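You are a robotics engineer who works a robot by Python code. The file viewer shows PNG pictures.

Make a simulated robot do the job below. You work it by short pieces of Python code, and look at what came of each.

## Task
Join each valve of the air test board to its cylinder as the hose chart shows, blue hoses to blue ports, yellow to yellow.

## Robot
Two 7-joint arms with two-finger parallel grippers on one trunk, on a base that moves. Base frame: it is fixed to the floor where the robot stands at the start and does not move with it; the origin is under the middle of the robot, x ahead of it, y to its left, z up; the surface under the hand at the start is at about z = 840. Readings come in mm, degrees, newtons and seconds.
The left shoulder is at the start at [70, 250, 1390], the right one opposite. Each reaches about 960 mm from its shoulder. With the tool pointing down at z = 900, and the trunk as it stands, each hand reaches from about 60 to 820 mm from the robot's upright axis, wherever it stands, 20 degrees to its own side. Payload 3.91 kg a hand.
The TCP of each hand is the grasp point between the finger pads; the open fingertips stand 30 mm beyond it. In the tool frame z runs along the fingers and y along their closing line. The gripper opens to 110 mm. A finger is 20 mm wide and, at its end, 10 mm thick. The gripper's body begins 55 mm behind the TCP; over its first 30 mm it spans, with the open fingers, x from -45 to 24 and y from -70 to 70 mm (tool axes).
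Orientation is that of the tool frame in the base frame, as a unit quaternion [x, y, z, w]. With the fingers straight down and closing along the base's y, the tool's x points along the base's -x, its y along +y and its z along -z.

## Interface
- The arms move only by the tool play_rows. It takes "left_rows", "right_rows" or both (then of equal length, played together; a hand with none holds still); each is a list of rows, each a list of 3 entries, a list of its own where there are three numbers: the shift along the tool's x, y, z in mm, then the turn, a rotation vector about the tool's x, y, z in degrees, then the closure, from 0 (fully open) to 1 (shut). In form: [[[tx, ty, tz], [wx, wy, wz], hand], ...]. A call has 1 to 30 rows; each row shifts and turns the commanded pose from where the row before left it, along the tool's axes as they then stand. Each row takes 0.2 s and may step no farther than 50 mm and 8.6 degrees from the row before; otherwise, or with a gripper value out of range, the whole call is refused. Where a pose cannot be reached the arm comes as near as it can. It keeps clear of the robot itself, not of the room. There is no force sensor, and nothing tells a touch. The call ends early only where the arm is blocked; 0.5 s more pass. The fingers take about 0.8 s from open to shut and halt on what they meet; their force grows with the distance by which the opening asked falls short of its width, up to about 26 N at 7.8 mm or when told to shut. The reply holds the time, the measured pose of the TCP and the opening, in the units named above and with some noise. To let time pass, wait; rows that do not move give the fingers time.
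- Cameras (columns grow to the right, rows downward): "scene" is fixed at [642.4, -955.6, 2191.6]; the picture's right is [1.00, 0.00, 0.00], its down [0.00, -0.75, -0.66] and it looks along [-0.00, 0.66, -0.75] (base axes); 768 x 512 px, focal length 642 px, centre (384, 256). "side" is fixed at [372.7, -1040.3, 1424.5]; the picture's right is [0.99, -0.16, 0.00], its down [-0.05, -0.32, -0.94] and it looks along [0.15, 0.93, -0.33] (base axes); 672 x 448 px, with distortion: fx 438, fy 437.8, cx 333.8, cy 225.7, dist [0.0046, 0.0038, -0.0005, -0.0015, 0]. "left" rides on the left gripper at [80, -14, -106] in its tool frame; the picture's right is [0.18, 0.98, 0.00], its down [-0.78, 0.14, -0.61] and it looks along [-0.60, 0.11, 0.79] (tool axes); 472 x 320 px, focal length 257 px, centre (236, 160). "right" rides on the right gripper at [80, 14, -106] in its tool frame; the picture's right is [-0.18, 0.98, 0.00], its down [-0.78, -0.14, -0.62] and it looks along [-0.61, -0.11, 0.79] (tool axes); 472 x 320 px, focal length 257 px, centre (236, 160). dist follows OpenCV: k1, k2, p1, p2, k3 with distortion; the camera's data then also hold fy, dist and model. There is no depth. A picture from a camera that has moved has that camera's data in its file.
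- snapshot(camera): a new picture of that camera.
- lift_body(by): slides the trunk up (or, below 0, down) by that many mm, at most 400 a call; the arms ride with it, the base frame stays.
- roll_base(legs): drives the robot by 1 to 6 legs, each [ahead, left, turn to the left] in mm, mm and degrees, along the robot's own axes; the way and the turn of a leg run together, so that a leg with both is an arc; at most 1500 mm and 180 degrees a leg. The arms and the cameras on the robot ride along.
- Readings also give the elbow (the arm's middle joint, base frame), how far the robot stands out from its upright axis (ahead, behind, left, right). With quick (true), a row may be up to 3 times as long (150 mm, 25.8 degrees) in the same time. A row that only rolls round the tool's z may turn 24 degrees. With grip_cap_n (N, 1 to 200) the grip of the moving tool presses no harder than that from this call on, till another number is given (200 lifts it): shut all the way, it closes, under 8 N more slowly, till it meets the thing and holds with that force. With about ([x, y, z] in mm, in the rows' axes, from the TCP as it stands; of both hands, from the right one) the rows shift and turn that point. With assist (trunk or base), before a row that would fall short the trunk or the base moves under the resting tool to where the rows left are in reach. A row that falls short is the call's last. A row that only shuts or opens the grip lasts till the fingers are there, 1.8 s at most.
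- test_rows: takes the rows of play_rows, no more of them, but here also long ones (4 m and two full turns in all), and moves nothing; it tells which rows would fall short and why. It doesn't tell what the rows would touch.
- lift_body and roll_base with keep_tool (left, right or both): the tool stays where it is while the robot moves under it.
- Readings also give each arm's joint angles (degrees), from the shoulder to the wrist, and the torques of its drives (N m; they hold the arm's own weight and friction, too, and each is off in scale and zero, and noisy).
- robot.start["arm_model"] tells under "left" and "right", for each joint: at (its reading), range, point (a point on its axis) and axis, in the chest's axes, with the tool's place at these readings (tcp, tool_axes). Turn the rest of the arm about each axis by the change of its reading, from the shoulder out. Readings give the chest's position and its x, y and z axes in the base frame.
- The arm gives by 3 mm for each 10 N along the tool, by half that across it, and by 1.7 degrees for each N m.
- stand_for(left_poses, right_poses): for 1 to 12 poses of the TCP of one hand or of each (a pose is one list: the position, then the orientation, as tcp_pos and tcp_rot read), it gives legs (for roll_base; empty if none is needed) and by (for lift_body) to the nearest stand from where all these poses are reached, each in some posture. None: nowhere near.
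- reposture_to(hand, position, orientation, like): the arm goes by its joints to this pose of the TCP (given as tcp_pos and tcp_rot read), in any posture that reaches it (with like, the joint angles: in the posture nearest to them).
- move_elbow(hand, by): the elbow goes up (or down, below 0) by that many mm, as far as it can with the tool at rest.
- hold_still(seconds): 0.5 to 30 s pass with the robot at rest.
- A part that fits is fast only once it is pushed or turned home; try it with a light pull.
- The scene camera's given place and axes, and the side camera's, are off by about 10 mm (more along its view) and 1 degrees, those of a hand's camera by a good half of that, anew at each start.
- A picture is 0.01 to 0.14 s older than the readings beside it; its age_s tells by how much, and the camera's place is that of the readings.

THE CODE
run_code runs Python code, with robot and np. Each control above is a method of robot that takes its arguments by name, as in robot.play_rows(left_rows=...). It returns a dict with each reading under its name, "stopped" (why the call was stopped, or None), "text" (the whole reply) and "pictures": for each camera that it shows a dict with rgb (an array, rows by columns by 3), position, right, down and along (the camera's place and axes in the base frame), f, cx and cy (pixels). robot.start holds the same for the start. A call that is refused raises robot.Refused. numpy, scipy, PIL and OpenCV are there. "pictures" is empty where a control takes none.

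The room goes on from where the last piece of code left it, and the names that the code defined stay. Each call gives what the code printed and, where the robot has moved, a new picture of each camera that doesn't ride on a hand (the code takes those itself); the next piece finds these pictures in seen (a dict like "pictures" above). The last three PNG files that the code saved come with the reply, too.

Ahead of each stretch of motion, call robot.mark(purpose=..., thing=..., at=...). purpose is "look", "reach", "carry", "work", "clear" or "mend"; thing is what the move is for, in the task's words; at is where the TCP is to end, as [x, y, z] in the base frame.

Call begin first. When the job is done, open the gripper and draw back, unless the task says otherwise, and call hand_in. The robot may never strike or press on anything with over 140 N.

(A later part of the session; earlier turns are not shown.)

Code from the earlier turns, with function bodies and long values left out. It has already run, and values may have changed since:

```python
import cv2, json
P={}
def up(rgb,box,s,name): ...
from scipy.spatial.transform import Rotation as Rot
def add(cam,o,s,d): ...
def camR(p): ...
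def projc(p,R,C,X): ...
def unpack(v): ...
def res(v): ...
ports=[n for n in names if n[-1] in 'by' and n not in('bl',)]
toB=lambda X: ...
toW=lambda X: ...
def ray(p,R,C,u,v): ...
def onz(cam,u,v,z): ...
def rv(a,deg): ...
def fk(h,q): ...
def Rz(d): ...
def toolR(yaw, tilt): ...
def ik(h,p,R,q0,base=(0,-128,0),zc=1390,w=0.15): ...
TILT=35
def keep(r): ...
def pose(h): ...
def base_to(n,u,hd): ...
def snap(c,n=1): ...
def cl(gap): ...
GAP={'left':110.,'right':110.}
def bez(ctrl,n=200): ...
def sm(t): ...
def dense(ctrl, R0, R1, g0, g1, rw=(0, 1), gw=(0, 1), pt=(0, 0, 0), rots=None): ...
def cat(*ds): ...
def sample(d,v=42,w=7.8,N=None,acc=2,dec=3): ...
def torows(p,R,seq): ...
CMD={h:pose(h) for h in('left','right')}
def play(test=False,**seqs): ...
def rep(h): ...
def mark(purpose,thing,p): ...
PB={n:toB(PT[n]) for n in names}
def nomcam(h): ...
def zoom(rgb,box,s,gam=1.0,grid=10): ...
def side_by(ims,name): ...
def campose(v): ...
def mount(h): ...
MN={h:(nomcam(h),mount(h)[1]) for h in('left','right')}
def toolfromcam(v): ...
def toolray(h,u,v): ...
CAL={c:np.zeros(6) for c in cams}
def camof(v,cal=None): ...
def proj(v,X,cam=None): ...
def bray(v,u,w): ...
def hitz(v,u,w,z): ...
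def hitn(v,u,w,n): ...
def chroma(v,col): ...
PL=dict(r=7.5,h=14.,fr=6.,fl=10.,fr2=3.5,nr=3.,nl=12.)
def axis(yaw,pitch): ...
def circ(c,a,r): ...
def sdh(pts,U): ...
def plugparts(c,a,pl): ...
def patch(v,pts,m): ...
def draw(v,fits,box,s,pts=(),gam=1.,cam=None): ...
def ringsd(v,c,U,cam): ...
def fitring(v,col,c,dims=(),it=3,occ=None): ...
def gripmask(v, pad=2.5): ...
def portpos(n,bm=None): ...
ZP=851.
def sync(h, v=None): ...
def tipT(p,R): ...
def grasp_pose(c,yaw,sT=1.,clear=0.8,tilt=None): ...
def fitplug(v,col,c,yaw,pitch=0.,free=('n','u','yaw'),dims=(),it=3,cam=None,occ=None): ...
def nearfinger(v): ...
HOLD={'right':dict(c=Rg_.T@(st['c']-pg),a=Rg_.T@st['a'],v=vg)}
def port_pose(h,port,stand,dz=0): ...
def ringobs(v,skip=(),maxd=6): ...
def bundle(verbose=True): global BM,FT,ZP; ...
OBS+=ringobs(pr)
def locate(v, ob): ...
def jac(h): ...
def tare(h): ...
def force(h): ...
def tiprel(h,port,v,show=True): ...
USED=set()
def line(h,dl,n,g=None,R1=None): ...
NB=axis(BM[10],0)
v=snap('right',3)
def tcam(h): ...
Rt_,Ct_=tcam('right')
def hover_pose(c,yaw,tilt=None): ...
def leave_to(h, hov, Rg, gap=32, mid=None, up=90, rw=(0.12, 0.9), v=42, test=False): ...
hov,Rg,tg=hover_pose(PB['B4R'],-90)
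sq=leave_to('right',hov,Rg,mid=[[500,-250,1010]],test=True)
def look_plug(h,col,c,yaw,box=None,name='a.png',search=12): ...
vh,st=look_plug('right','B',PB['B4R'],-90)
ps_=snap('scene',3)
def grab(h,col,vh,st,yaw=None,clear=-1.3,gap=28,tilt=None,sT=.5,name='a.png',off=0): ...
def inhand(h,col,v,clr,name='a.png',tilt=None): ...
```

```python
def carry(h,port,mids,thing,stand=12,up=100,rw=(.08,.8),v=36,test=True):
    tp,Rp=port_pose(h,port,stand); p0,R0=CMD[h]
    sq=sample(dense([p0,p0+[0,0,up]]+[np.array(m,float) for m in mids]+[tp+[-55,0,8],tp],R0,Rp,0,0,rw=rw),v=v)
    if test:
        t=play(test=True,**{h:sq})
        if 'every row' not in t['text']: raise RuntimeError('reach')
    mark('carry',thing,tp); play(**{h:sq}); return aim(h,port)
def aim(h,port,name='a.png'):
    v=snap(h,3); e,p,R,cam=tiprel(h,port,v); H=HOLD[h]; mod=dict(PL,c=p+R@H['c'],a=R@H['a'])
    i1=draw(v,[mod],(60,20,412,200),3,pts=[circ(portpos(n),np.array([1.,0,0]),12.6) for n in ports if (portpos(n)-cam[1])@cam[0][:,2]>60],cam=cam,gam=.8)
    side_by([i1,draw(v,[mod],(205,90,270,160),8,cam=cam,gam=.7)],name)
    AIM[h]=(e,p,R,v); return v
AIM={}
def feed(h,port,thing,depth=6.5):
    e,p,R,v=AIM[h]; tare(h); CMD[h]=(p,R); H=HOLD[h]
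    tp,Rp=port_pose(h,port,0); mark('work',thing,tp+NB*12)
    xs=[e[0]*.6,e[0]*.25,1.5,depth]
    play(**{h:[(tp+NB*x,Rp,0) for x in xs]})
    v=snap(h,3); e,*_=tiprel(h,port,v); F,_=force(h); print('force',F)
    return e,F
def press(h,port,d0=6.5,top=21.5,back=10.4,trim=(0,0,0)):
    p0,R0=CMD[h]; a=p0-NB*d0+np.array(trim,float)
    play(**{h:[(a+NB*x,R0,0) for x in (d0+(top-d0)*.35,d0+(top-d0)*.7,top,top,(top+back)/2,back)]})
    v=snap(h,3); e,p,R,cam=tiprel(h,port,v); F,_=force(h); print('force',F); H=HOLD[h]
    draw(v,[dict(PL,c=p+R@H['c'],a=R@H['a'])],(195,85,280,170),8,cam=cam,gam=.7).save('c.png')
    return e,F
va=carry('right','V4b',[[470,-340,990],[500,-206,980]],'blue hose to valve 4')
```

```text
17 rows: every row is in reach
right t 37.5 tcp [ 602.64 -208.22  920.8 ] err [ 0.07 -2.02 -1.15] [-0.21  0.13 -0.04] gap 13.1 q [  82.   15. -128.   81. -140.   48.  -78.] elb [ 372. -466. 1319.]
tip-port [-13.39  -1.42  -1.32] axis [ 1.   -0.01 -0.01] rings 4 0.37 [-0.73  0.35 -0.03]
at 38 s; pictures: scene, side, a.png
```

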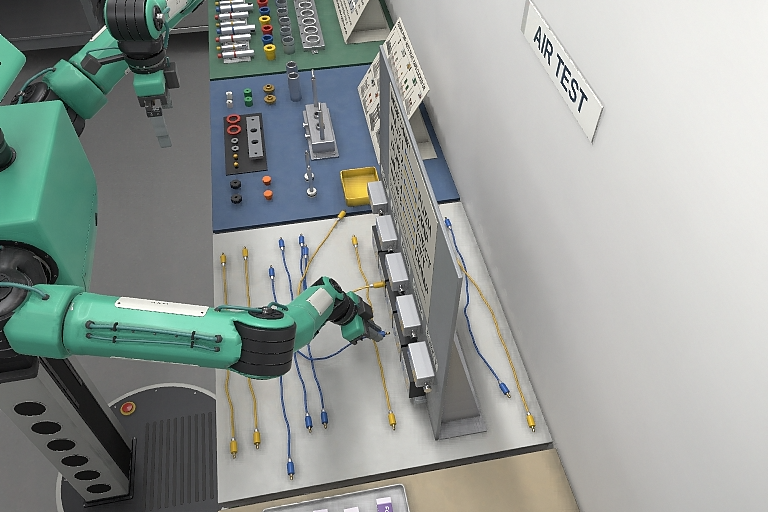

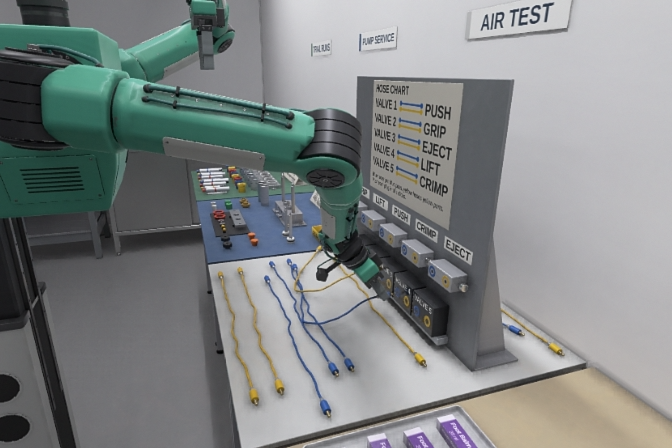

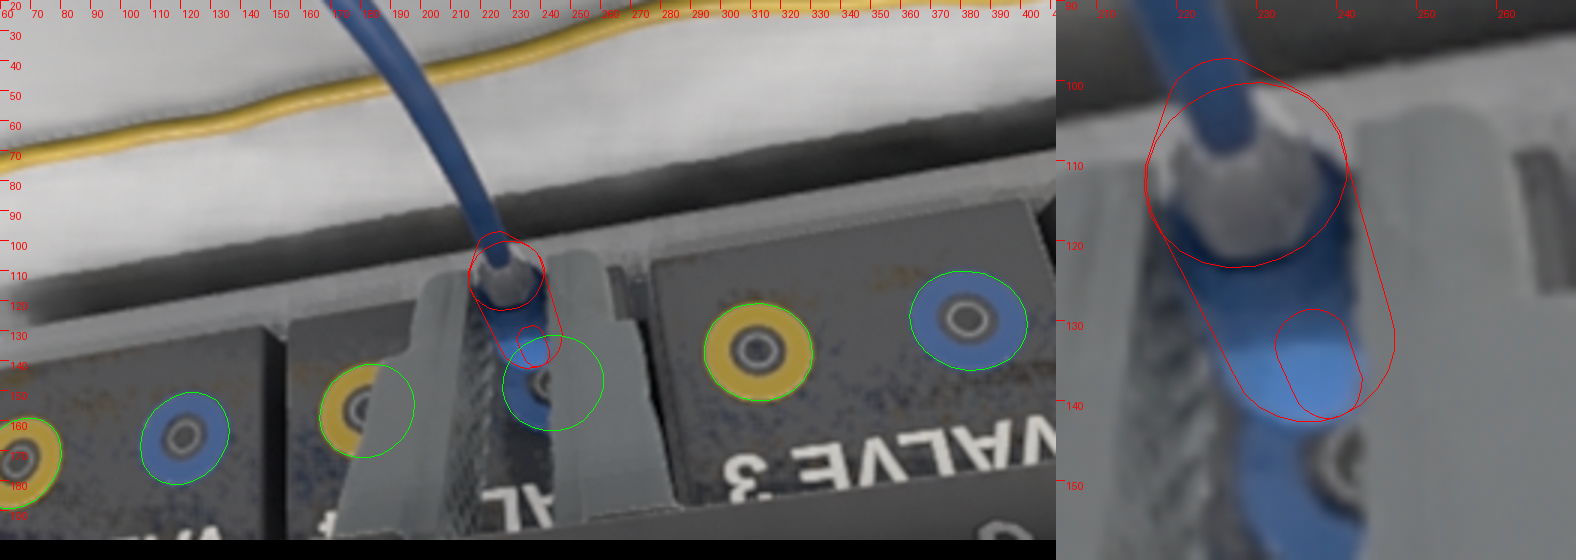

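```python
def insert(h,port,thing):
    e,F=feed(h,port,thing)
    if e[0]<2.0 or abs(e[1])>2.2 or abs(e[2])>2.2: print('NOT IN'); return False
    e,F=press(h,port)
    ok=e[0]>11.0
    print('HOME' if ok else 'CHECK'); 
    if ok: USED.add(port)
    return ok
OBS+=ringobs(va,skip=USED|{'V4b'})
insert('right','V4b','blue hose into valve 4')
ps_=snap('scene',3); zoom(ps_['rgb'],(250,190,420,490),4).save('b.png')
```

```text
right t 38.9 tcp [ 621.87 -206.03  923.3 ] err [0.8  0.28 1.35] [-0.3   0.39 -0.08] gap 13.1 q [  82.   13. -127.   77. -136.   46.  -81.] elb [ 376. -458. 1317.]
tip-port [5.53 0.4  0.54] axis [ 1.   -0.01 -0.01] rings 5 0.29 [-0.52 -0.3  -0.11]
force [5.41 1.47 0.34]
right t 40.4 tcp [ 626.99 -206.38  923.  ] err [ 2.02 -0.05  1.05] [-0.08  0.01 -0.11] gap 13.1 q [  82.   13. -127.   76. -137.   45.  -81.] elb [ 376. -455. 1320.]
tip-port [11.34  0.32  0.51] axis [ 1.   -0.01 -0.  ] rings 5 0.17 [ 0.1  -2.02 -1.04]
force [ 2.55  0.1  -0.53]
HOME
at 40 s; pictures: scene, side, c.png, b.png
```

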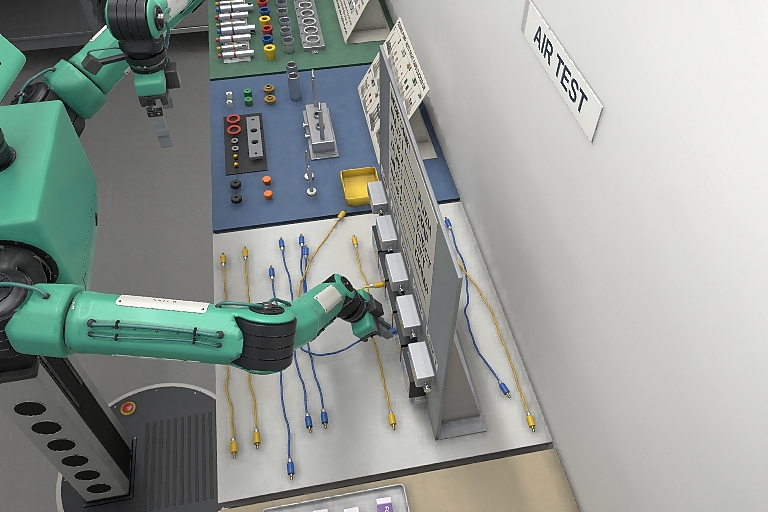

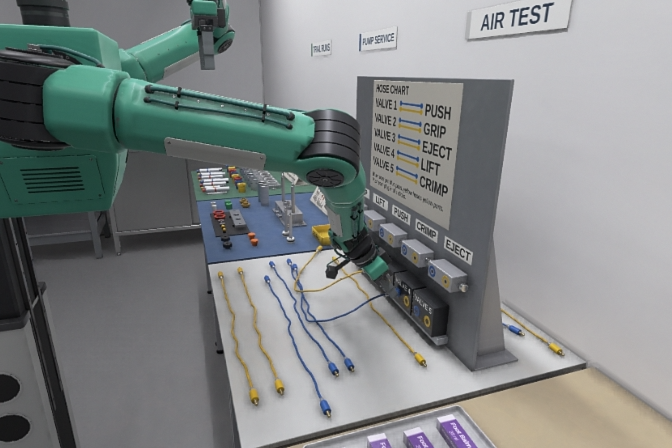

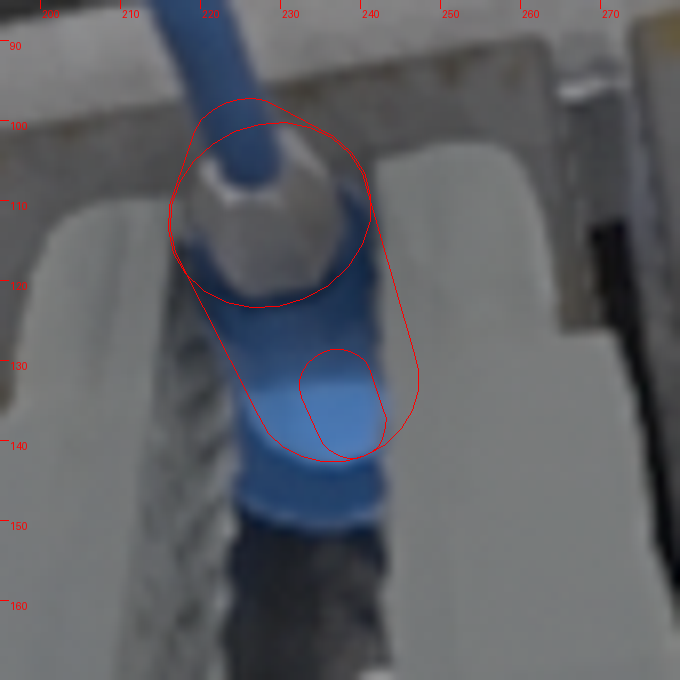

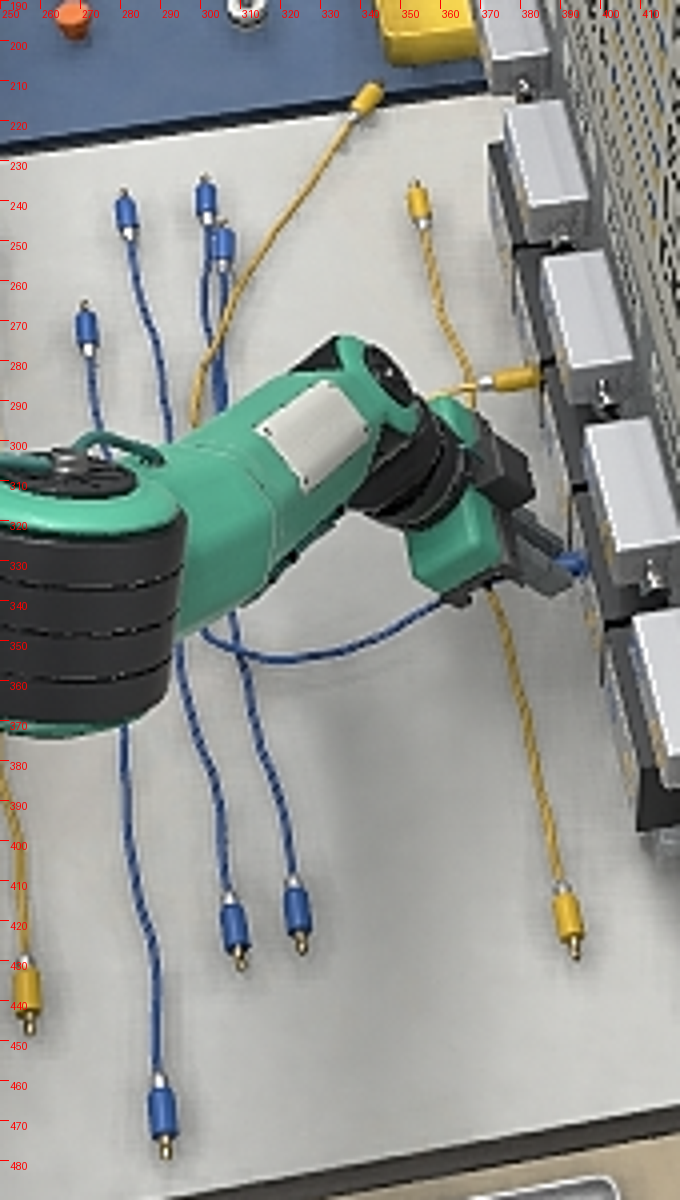

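```python
def go_next(h,thing_done,thing,hov,Rg,tg,**kw):
    sq=leave_to(h,hov,Rg,**kw)
    t=play(test=True,**{h:sq[1:]})
    if 'every row' not in t['text']: raise RuntimeError('reach')
    mark('clear',thing_done,CMD[h][0]-CMD[h][1][:,2]*30); play(**{h:sq[:1]})
    mark('reach',thing,tg); play(**{h:sq[1:]})
hov,Rg,tg=hover_pose(PB['Y4R'],-68)
go_next('right','blue hose at valve 4','yellow hose for valve 4',hov,Rg,tg,gap=40,mid=[[550,-310,990]],up=80)
vh,st=look_plug('right','Y',PB['Y4R'],-90)
ps_=snap('scene',3); zoom(ps_['rgb'],(250,190,450,490),4).save('b.png')
```

```text
13 rows: every row is in reach
right t 41.5 tcp [ 626.97 -206.48  923.3 ] err [ 2.   -0.15  1.35] [-0.01  0.    0.03] gap 28.6 q [  82.   13. -127.   76. -137.   45.  -81.] elb [ 376. -456. 1318.]
right t 44.6 tcp [ 602.84 -384.99  917.1 ] err [ 0.65 -1.52  0.29] [-0.13 -0.23 -0.01] gap 40.4 q [  78.   21. -120.   70. -121.   75.  -46.] elb [ 360. -504. 1294.]
plug [ 612.35 -406.55  847.55] -89.8 0.11
at 45 s; pictures: scene, side, a.png, b.png
```

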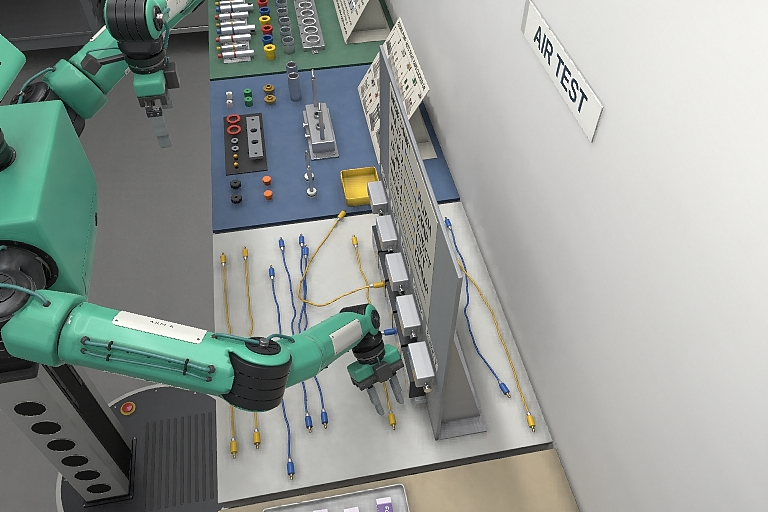

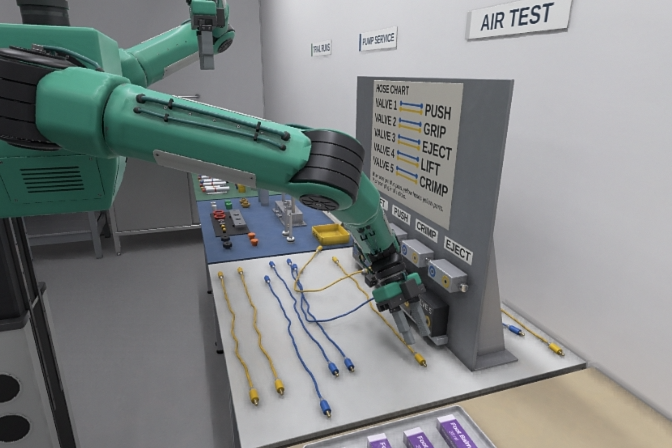

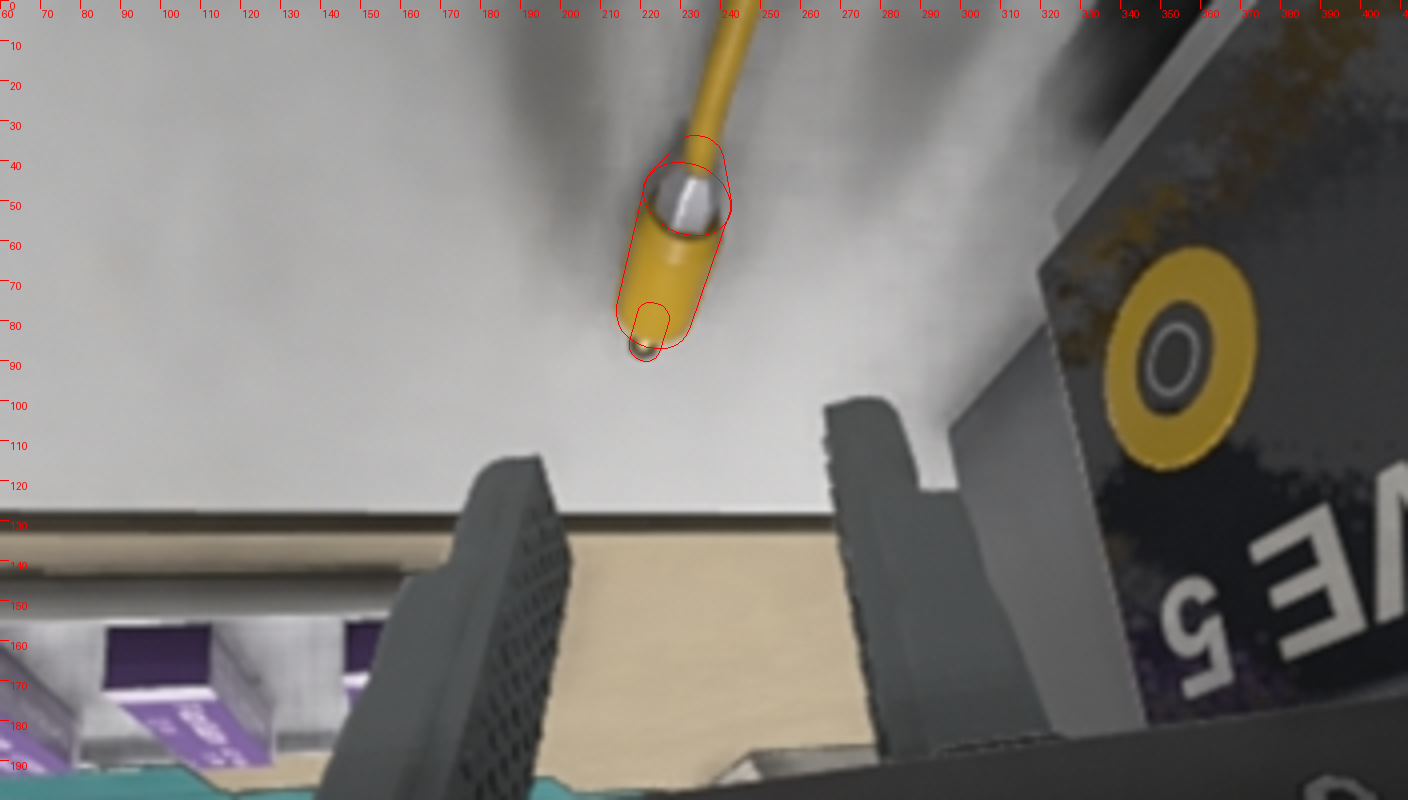

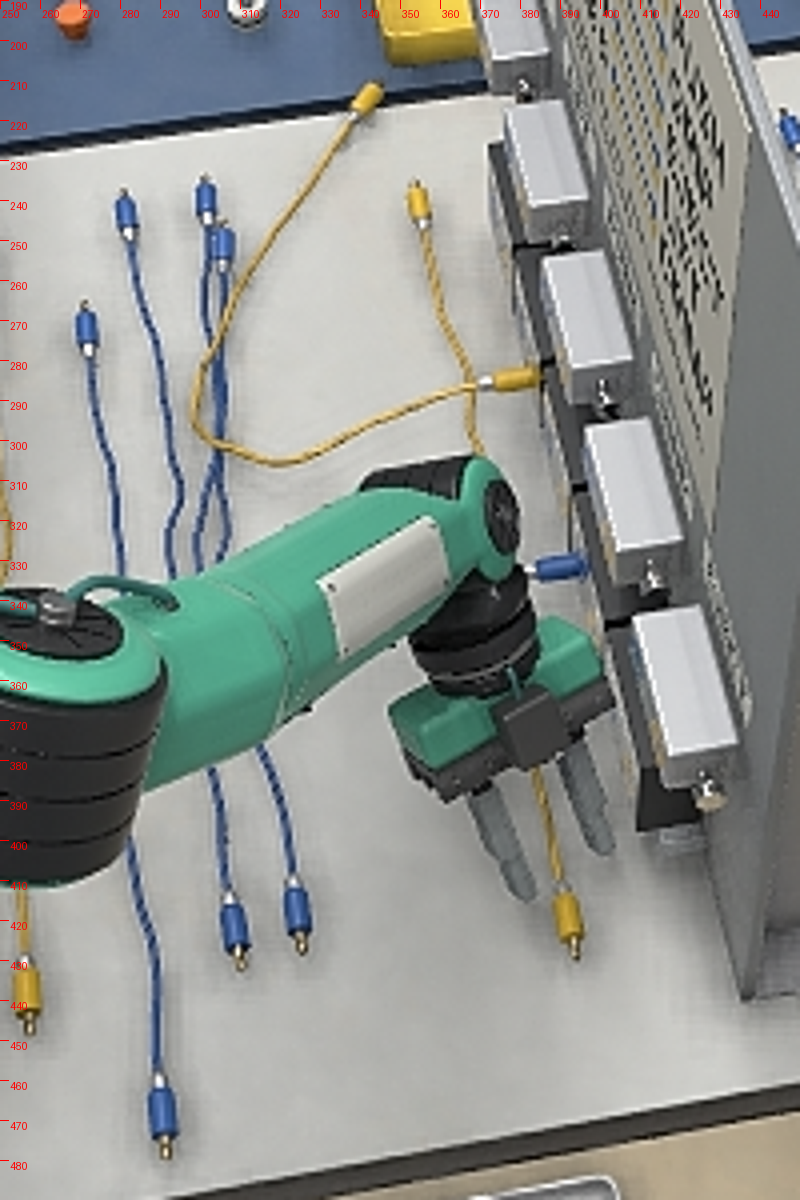

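```python
def grab(h,col,vh,st,yaw=None,clear=-1.3,gap=28,tilt=None,sT=.5,name='a.png',off=0):
    tilt=tilt or TILT; yaw=st['yaw'] if yaw is None else yaw
    sync(h,vh); pc,_=toolfromcam(vh); p0,R0=CMD[h]
    c=st['c']+np.r_[(p0-pc)[:2],0]+axis(yaw+90,0)*off
    tg,Rg=grasp_pose(c,yaw,sT=sT,clear=clear,tilt=tilt); tare(h)
    sq=sample(dense([p0,np.r_[tg[:2],p0[2]-12],tg+[0,0,15],tg],R0,Rg,GAP[h],gap,rw=(0,.5)),v=22,acc=1,dec=3)
    play(**{h:sq+[(tg,Rg,gap),(tg,Rg,0)]})
    F,dt=force(h); v=snap(h,3); p,R=toolfromcam(v)
    zc=((p+R@[10,0,30])[2]+(pose(h)[0]+pose(h)[1]@[10,0,30])[2])/2-(ZP-7)
    print('force',F,dt,'corner over table',round(zc,2))
    return inhand(h,col,v,-.3 if F[2]<-2.5 else float(np.clip(zc+.8,-.4,4)),name,tilt)
vg=grab('right','Y',vh,st,yaw=-68,gap=34,off=1.)
```

```text
right t 46.3 tcp [ 607.25 -390.19  870.1 ] err [0.67 0.45 0.39] [-0.25  0.14 -0.13] gap 13.6 q [  73.   18. -121.   62. -122.   71.  -47.] elb [ 353. -485. 1262.]
force [ 0.37 -0.77 -0.49] [ 0.67  0.39 -1.16  0.44 -0.08  0.05  0.15] corner over table 0.13
in hand [-3.1  -0.38 31.94] yaw off -1.2 rms 0.14
at 46 s; pictures: scene, side, a.png
```

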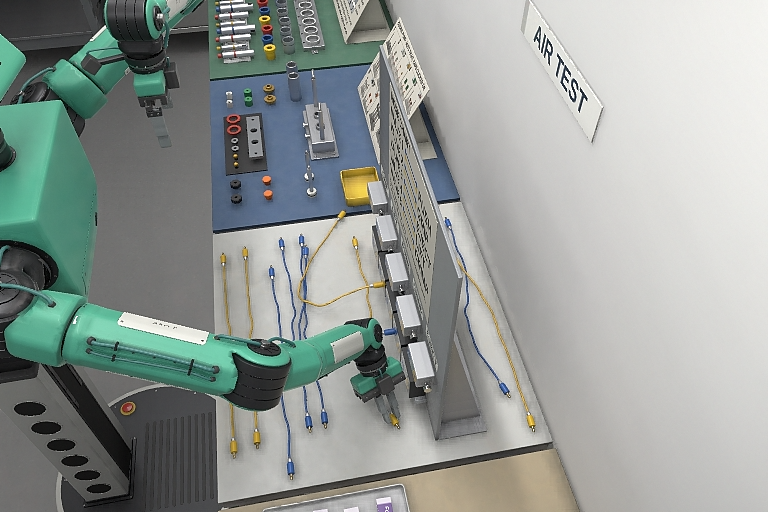

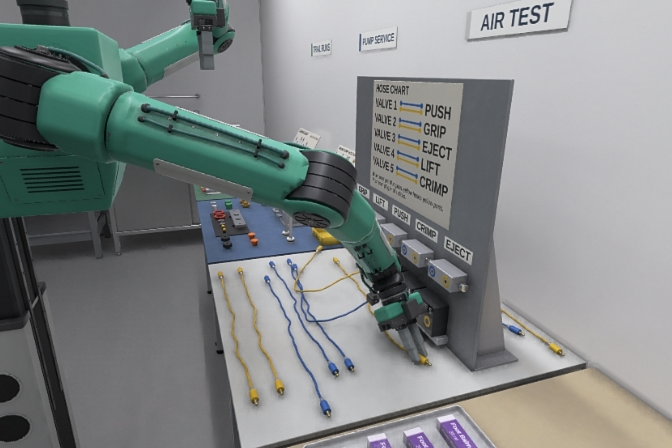

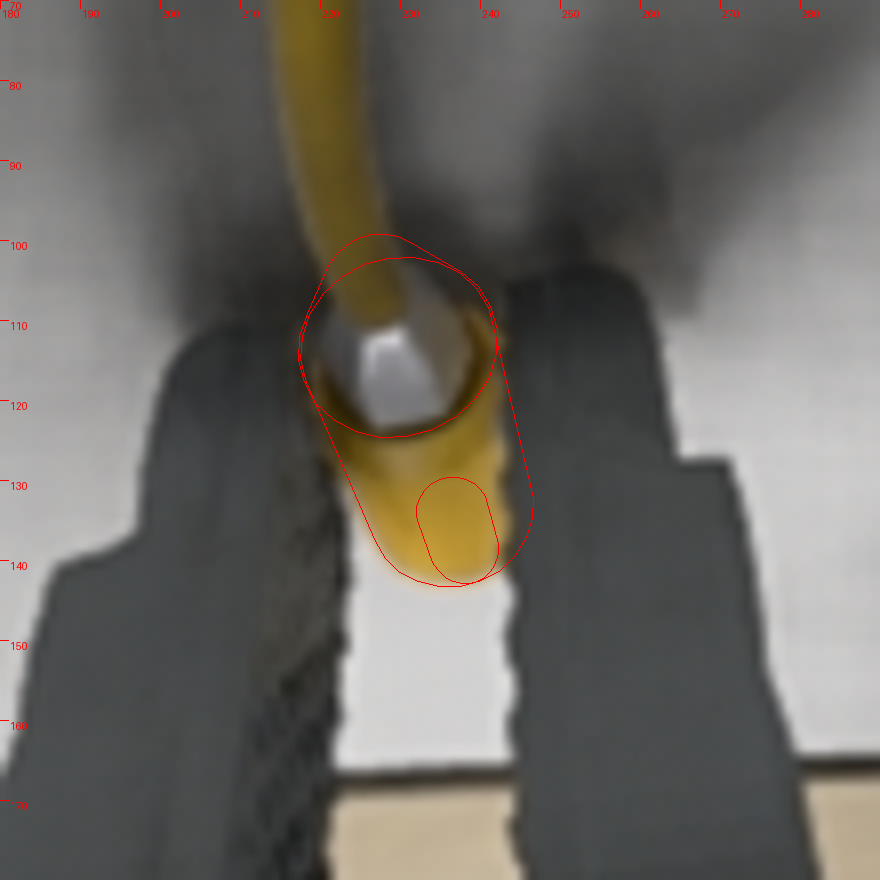

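```python
inhand('right','Y',vg,.6)
def carry(h,port,mids,thing,stand=12,up=(0,0,100),rw=(.08,.8),v=36,test=True):
    tp,Rp=port_pose(h,port,stand); p0,R0=CMD[h]
    sq=sample(dense([p0,p0+np.array(up,float)]+[np.array(m,float) for m in mids]+[tp+[-55,0,8],tp],R0,Rp,0,0,rw=rw),v=v)
    if test:
        t=play(test=True,**{h:sq})
        if 'every row' not in t['text']: raise RuntimeError('reach')
    mark('carry',thing,tp); play(**{h:sq}); return aim(h,port)
va=carry('right','V4y',[[530,-330,960],[530,-258,950]],'yellow hose to valve 4',up=(-25,0,70),rw=(.05,.8))
def sidecheck(h,name='b.png'):
    e,p,R,v=AIM[h]; H=HOLD[h]; mod=dict(PL,c=p+R@H['c'],a=R@H['a']); ims=[]
    for c in('side','scene'):
        w=snap(c,3); q=proj(w,mod['c']+mod['a']*20)[0].astype(int); ims.append(draw(w,[mod],(q[0]-16,q[1]-12,q[0]+16,q[1]+12),22,gam=.7))
    side_by(ims,name)
sidecheck('right')
```

```text
in hand [-2.69 -0.26 31.25] yaw off -1.2 rms 0.14
13 rows: every row is in reach
right t 49.5 tcp [ 599.93 -250.85  924.7 ] err [0.52 3.37 2.18] [ 0.03 -0.21 -0.19] gap 13.6 q [  82.   20. -128.   84. -143.   46.  -78.] elb [ 362. -498. 1326.]
tip-port [-12.99   3.62   1.88] axis [ 1.   -0.01  0.  ] rings 3 0.29 [ 0.03  0.1  -0.22]
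at 50 s; pictures: scene, side, a.png, b.png
```

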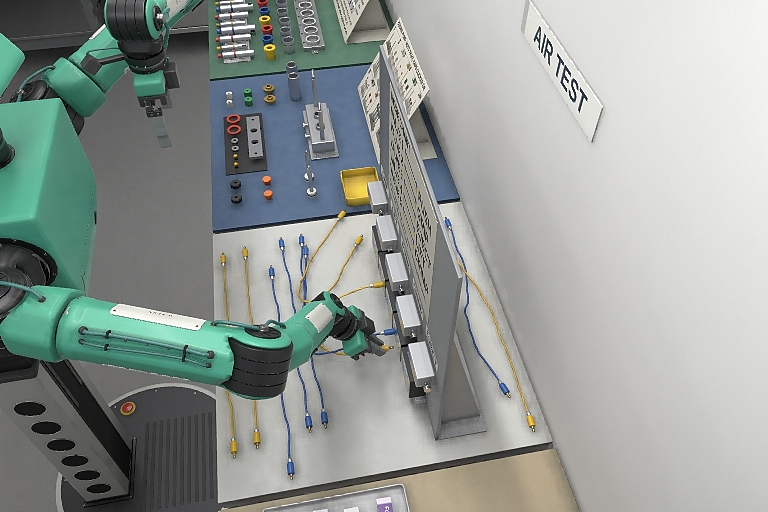

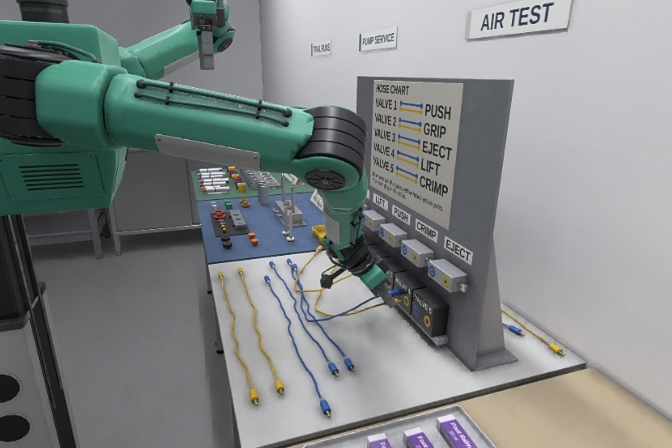

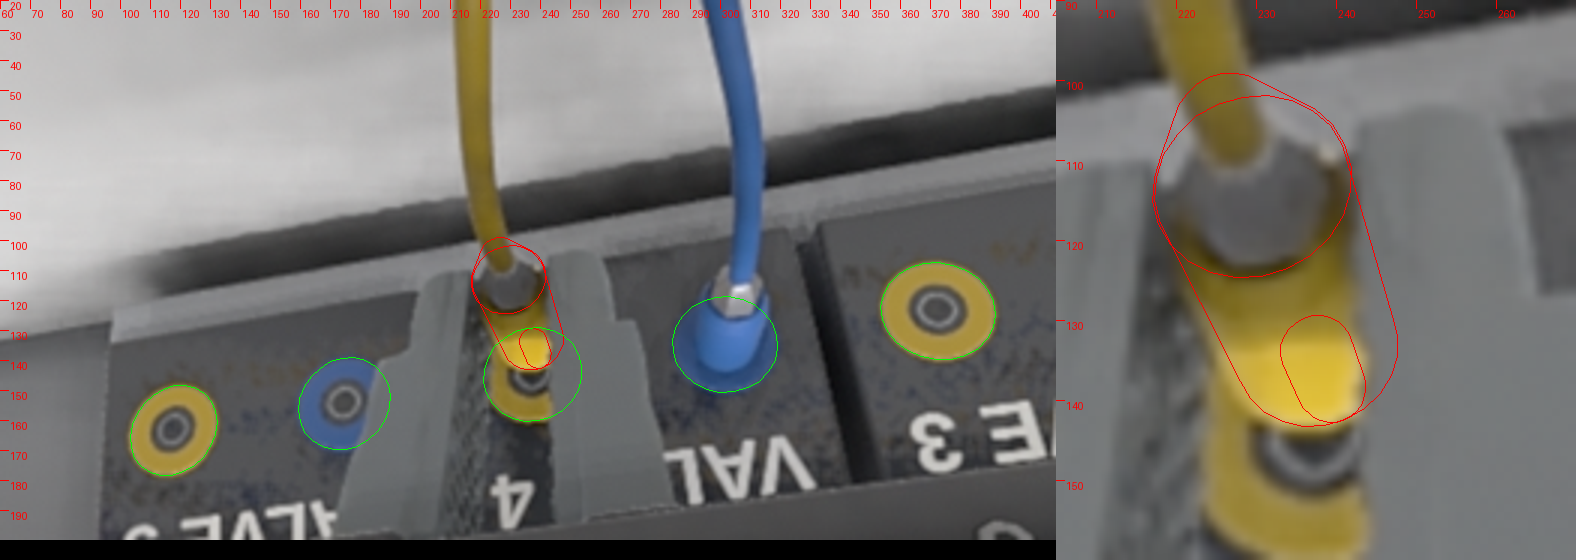

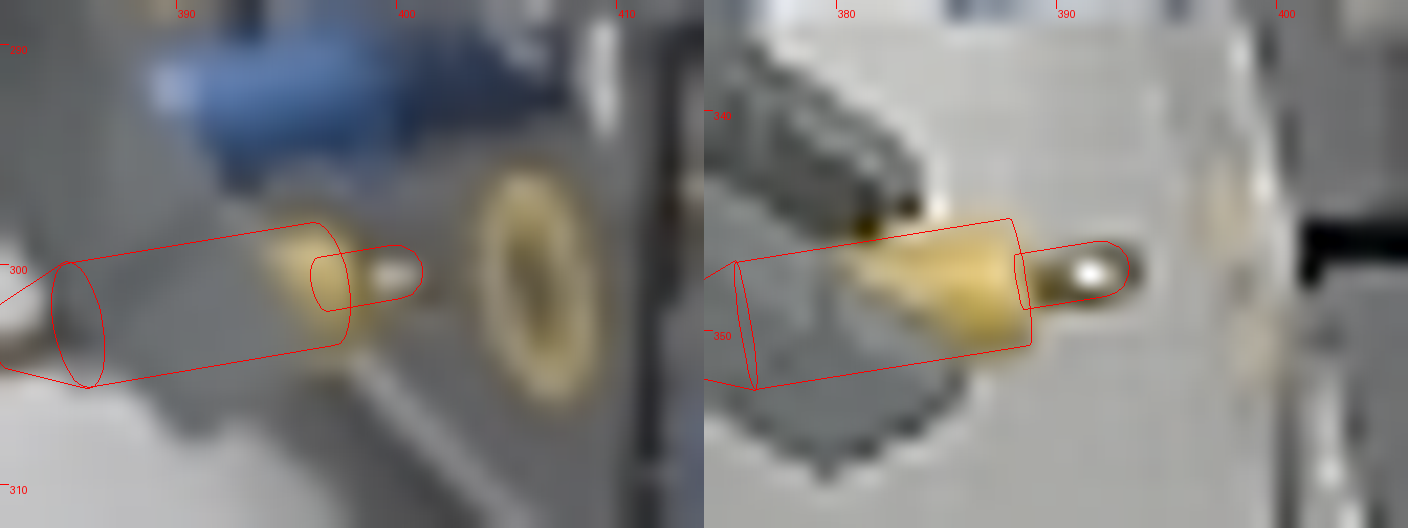

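```python
OBS+=ringobs(va,skip=USED|{'V4y'})
insert('right','V4y','yellow hose into valve 4')
ps_=snap('scene',3); zoom(ps_['rgb'],(210,190,420,490),4).save('b.png')
```

```text
right t 50.7 tcp [ 618.67 -253.96  922.5 ] err [ 0.77  0.36 -0.02] [ 0.02  0.04 -0.08] gap 13.5 q [  82.   19. -128.   80. -141.   44.  -80.] elb [ 367. -495. 1325.]
tip-port [ 5.2   0.26 -1.1 ] axis [ 1.   -0.01 -0.  ] rings 3 0.12 [-0.02 -0.88 -1.36]
force [ 5.66  0.06 -2.46]
right t 52.1 tcp [ 624.48 -253.93  922.1 ] err [ 2.67  0.41 -0.42] [ 0.02  0.04 -0.08] gap 13.5 q [  80.   20. -125.   79. -141.   45.  -83.] elb [ 362. -503. 1315.]
tip-port [11.42  0.4  -0.85] axis [ 1.   -0.01 -0.  ] rings 3 0.03 [ 0.21 -0.06 -0.66]
force [ 0.15  0.47 -0.45]
HOME
at 52 s; pictures: scene, side, c.png, b.png
```

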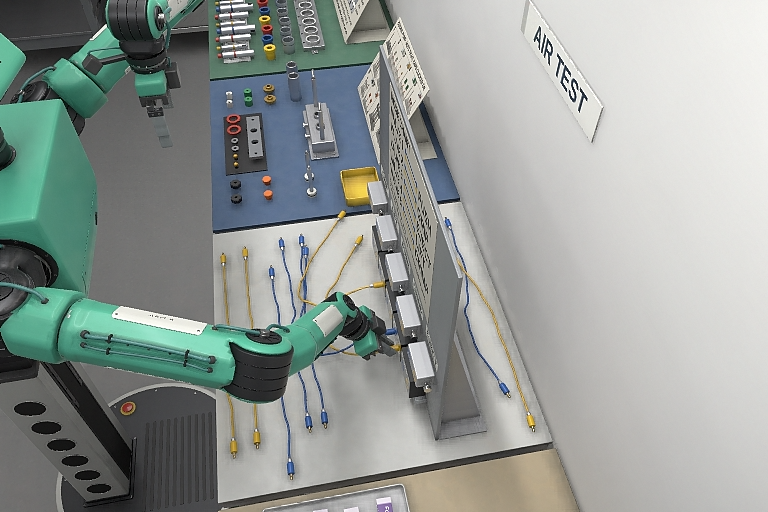

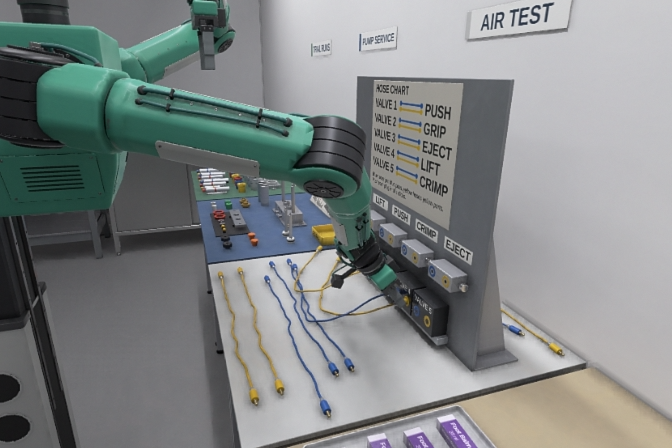

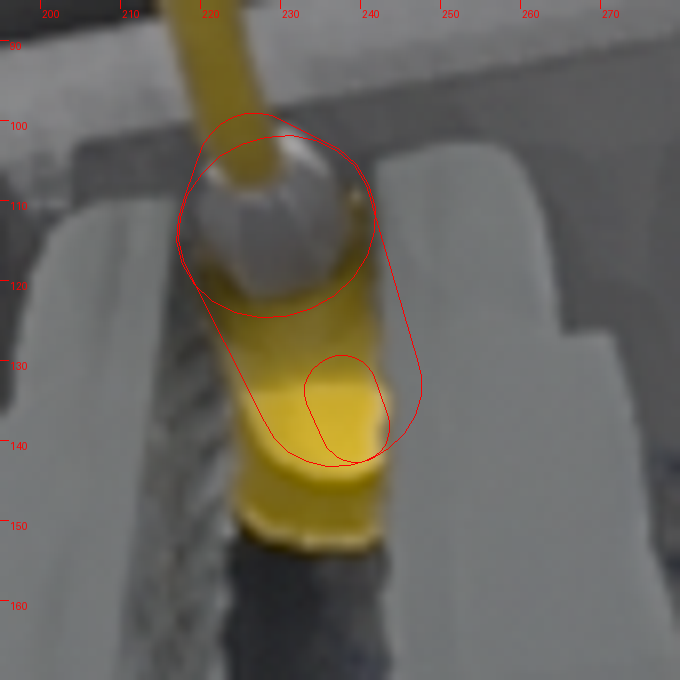

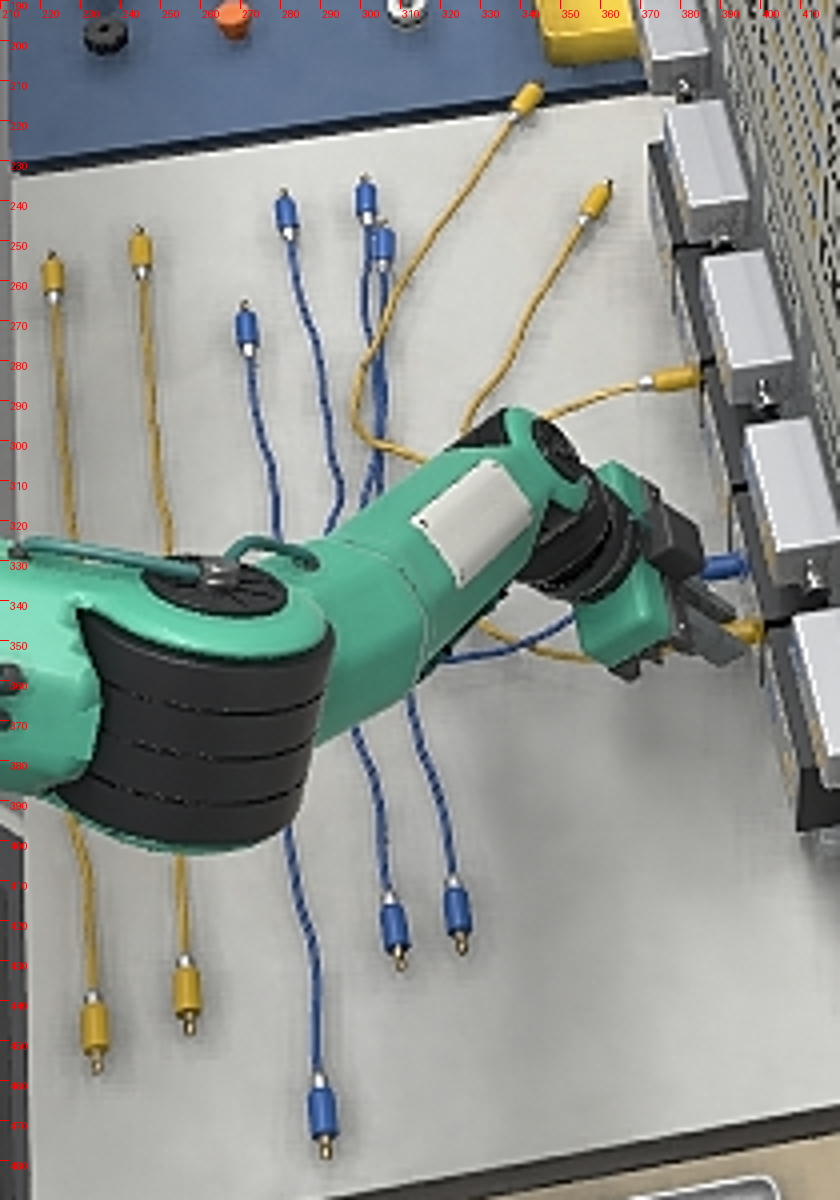

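```python
hovR,RgR,tgR=hover_pose(PB['B1R'],-90)
sqR=leave_to('right',hovR,RgR,mid=[[450,-330,1000]])
hovL,RgL,tgL=hover_pose(PB['B2L'],90)
sync('left',snap('left')); p0,R0=CMD['left']
sqL=sample(dense([p0,p0*.5+hovL*.5+[40,40,0],hovL+[0,0,130],hovL],R0,RgL,110,32,rw=(0,.92),gw=(.4,.9)))
n=max(len(sqL),len(sqR)-1); print(len(sqL),len(sqR))
t=play(test=True,left=sqL,right=sqR[1:])
```

```text
18 17
18 rows: every row is in reach
at 52 s; pictures: scene, side
```

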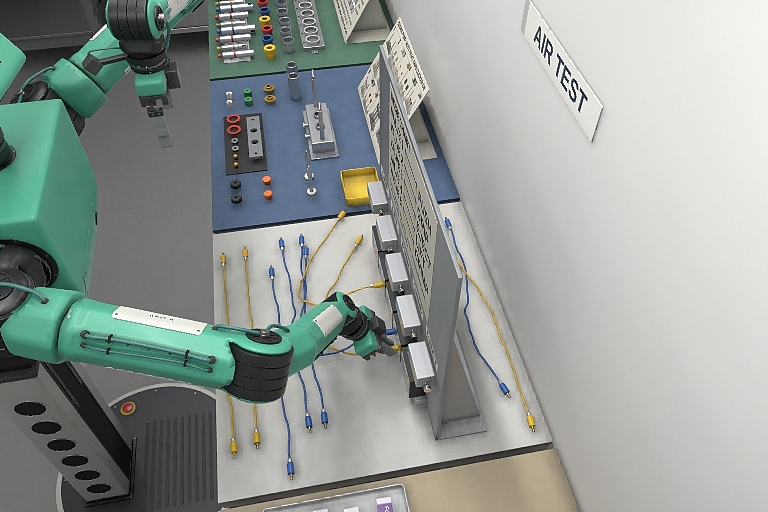

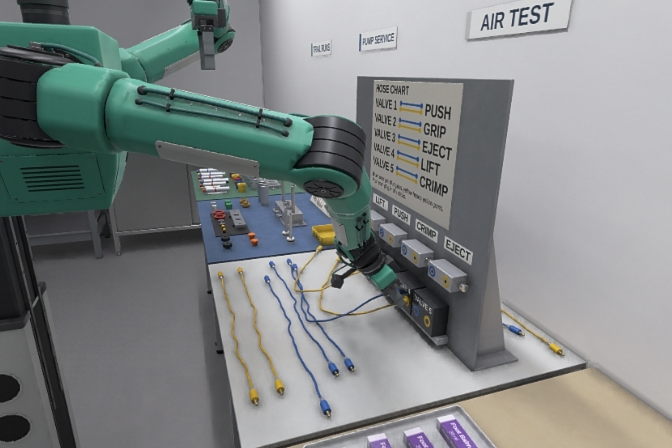

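```python
mark('clear','yellow hose at valve 4',CMD['right'][0]-CMD['right'][1][:,2]*30); play(right=sqR[:1])
mark('reach','blue hose for valve 3',tgL); play(left=sqL,right=sqR[1:])
vh,st=look_plug('left','B',PB['B2L'],90)
ps_=snap('scene',3); ps=snap('side',3); zoom(ps['rgb'],(230,220,460,400),6).save('b.png')
```

```text
right t 52.6 tcp [ 624.12 -256.41  921.6 ] err [ 2.31 -2.06 -0.92] [0.03 0.15 0.28] gap 28.6 q [  80.   20. -125.   79. -141.   44.  -84.] elb [ 365. -505. 1313.]
left t 57.4 tcp [412.48 150.2  919.  ] err [-0.71 -1.33  2.19] [ 0.11 -0.15 -0.21] gap 31.9 q [  72.   35. -115.  100.   57.  -93.  166.] elb [ 303.  338. 1274.]
right t 57.4 tcp [ 374.81 -450.15  914.1 ] err [ 1.1   0.56 -2.71] [-0.08  0.4   0.05] gap 31.3 q [  69.   43. -115.  106. -128.   93.  -13.] elb [ 276. -636. 1275.]
plug [412.22 178.14 847.55] 91.6 0.13
at 57 s; pictures: scene, side, a.png, b.png
```

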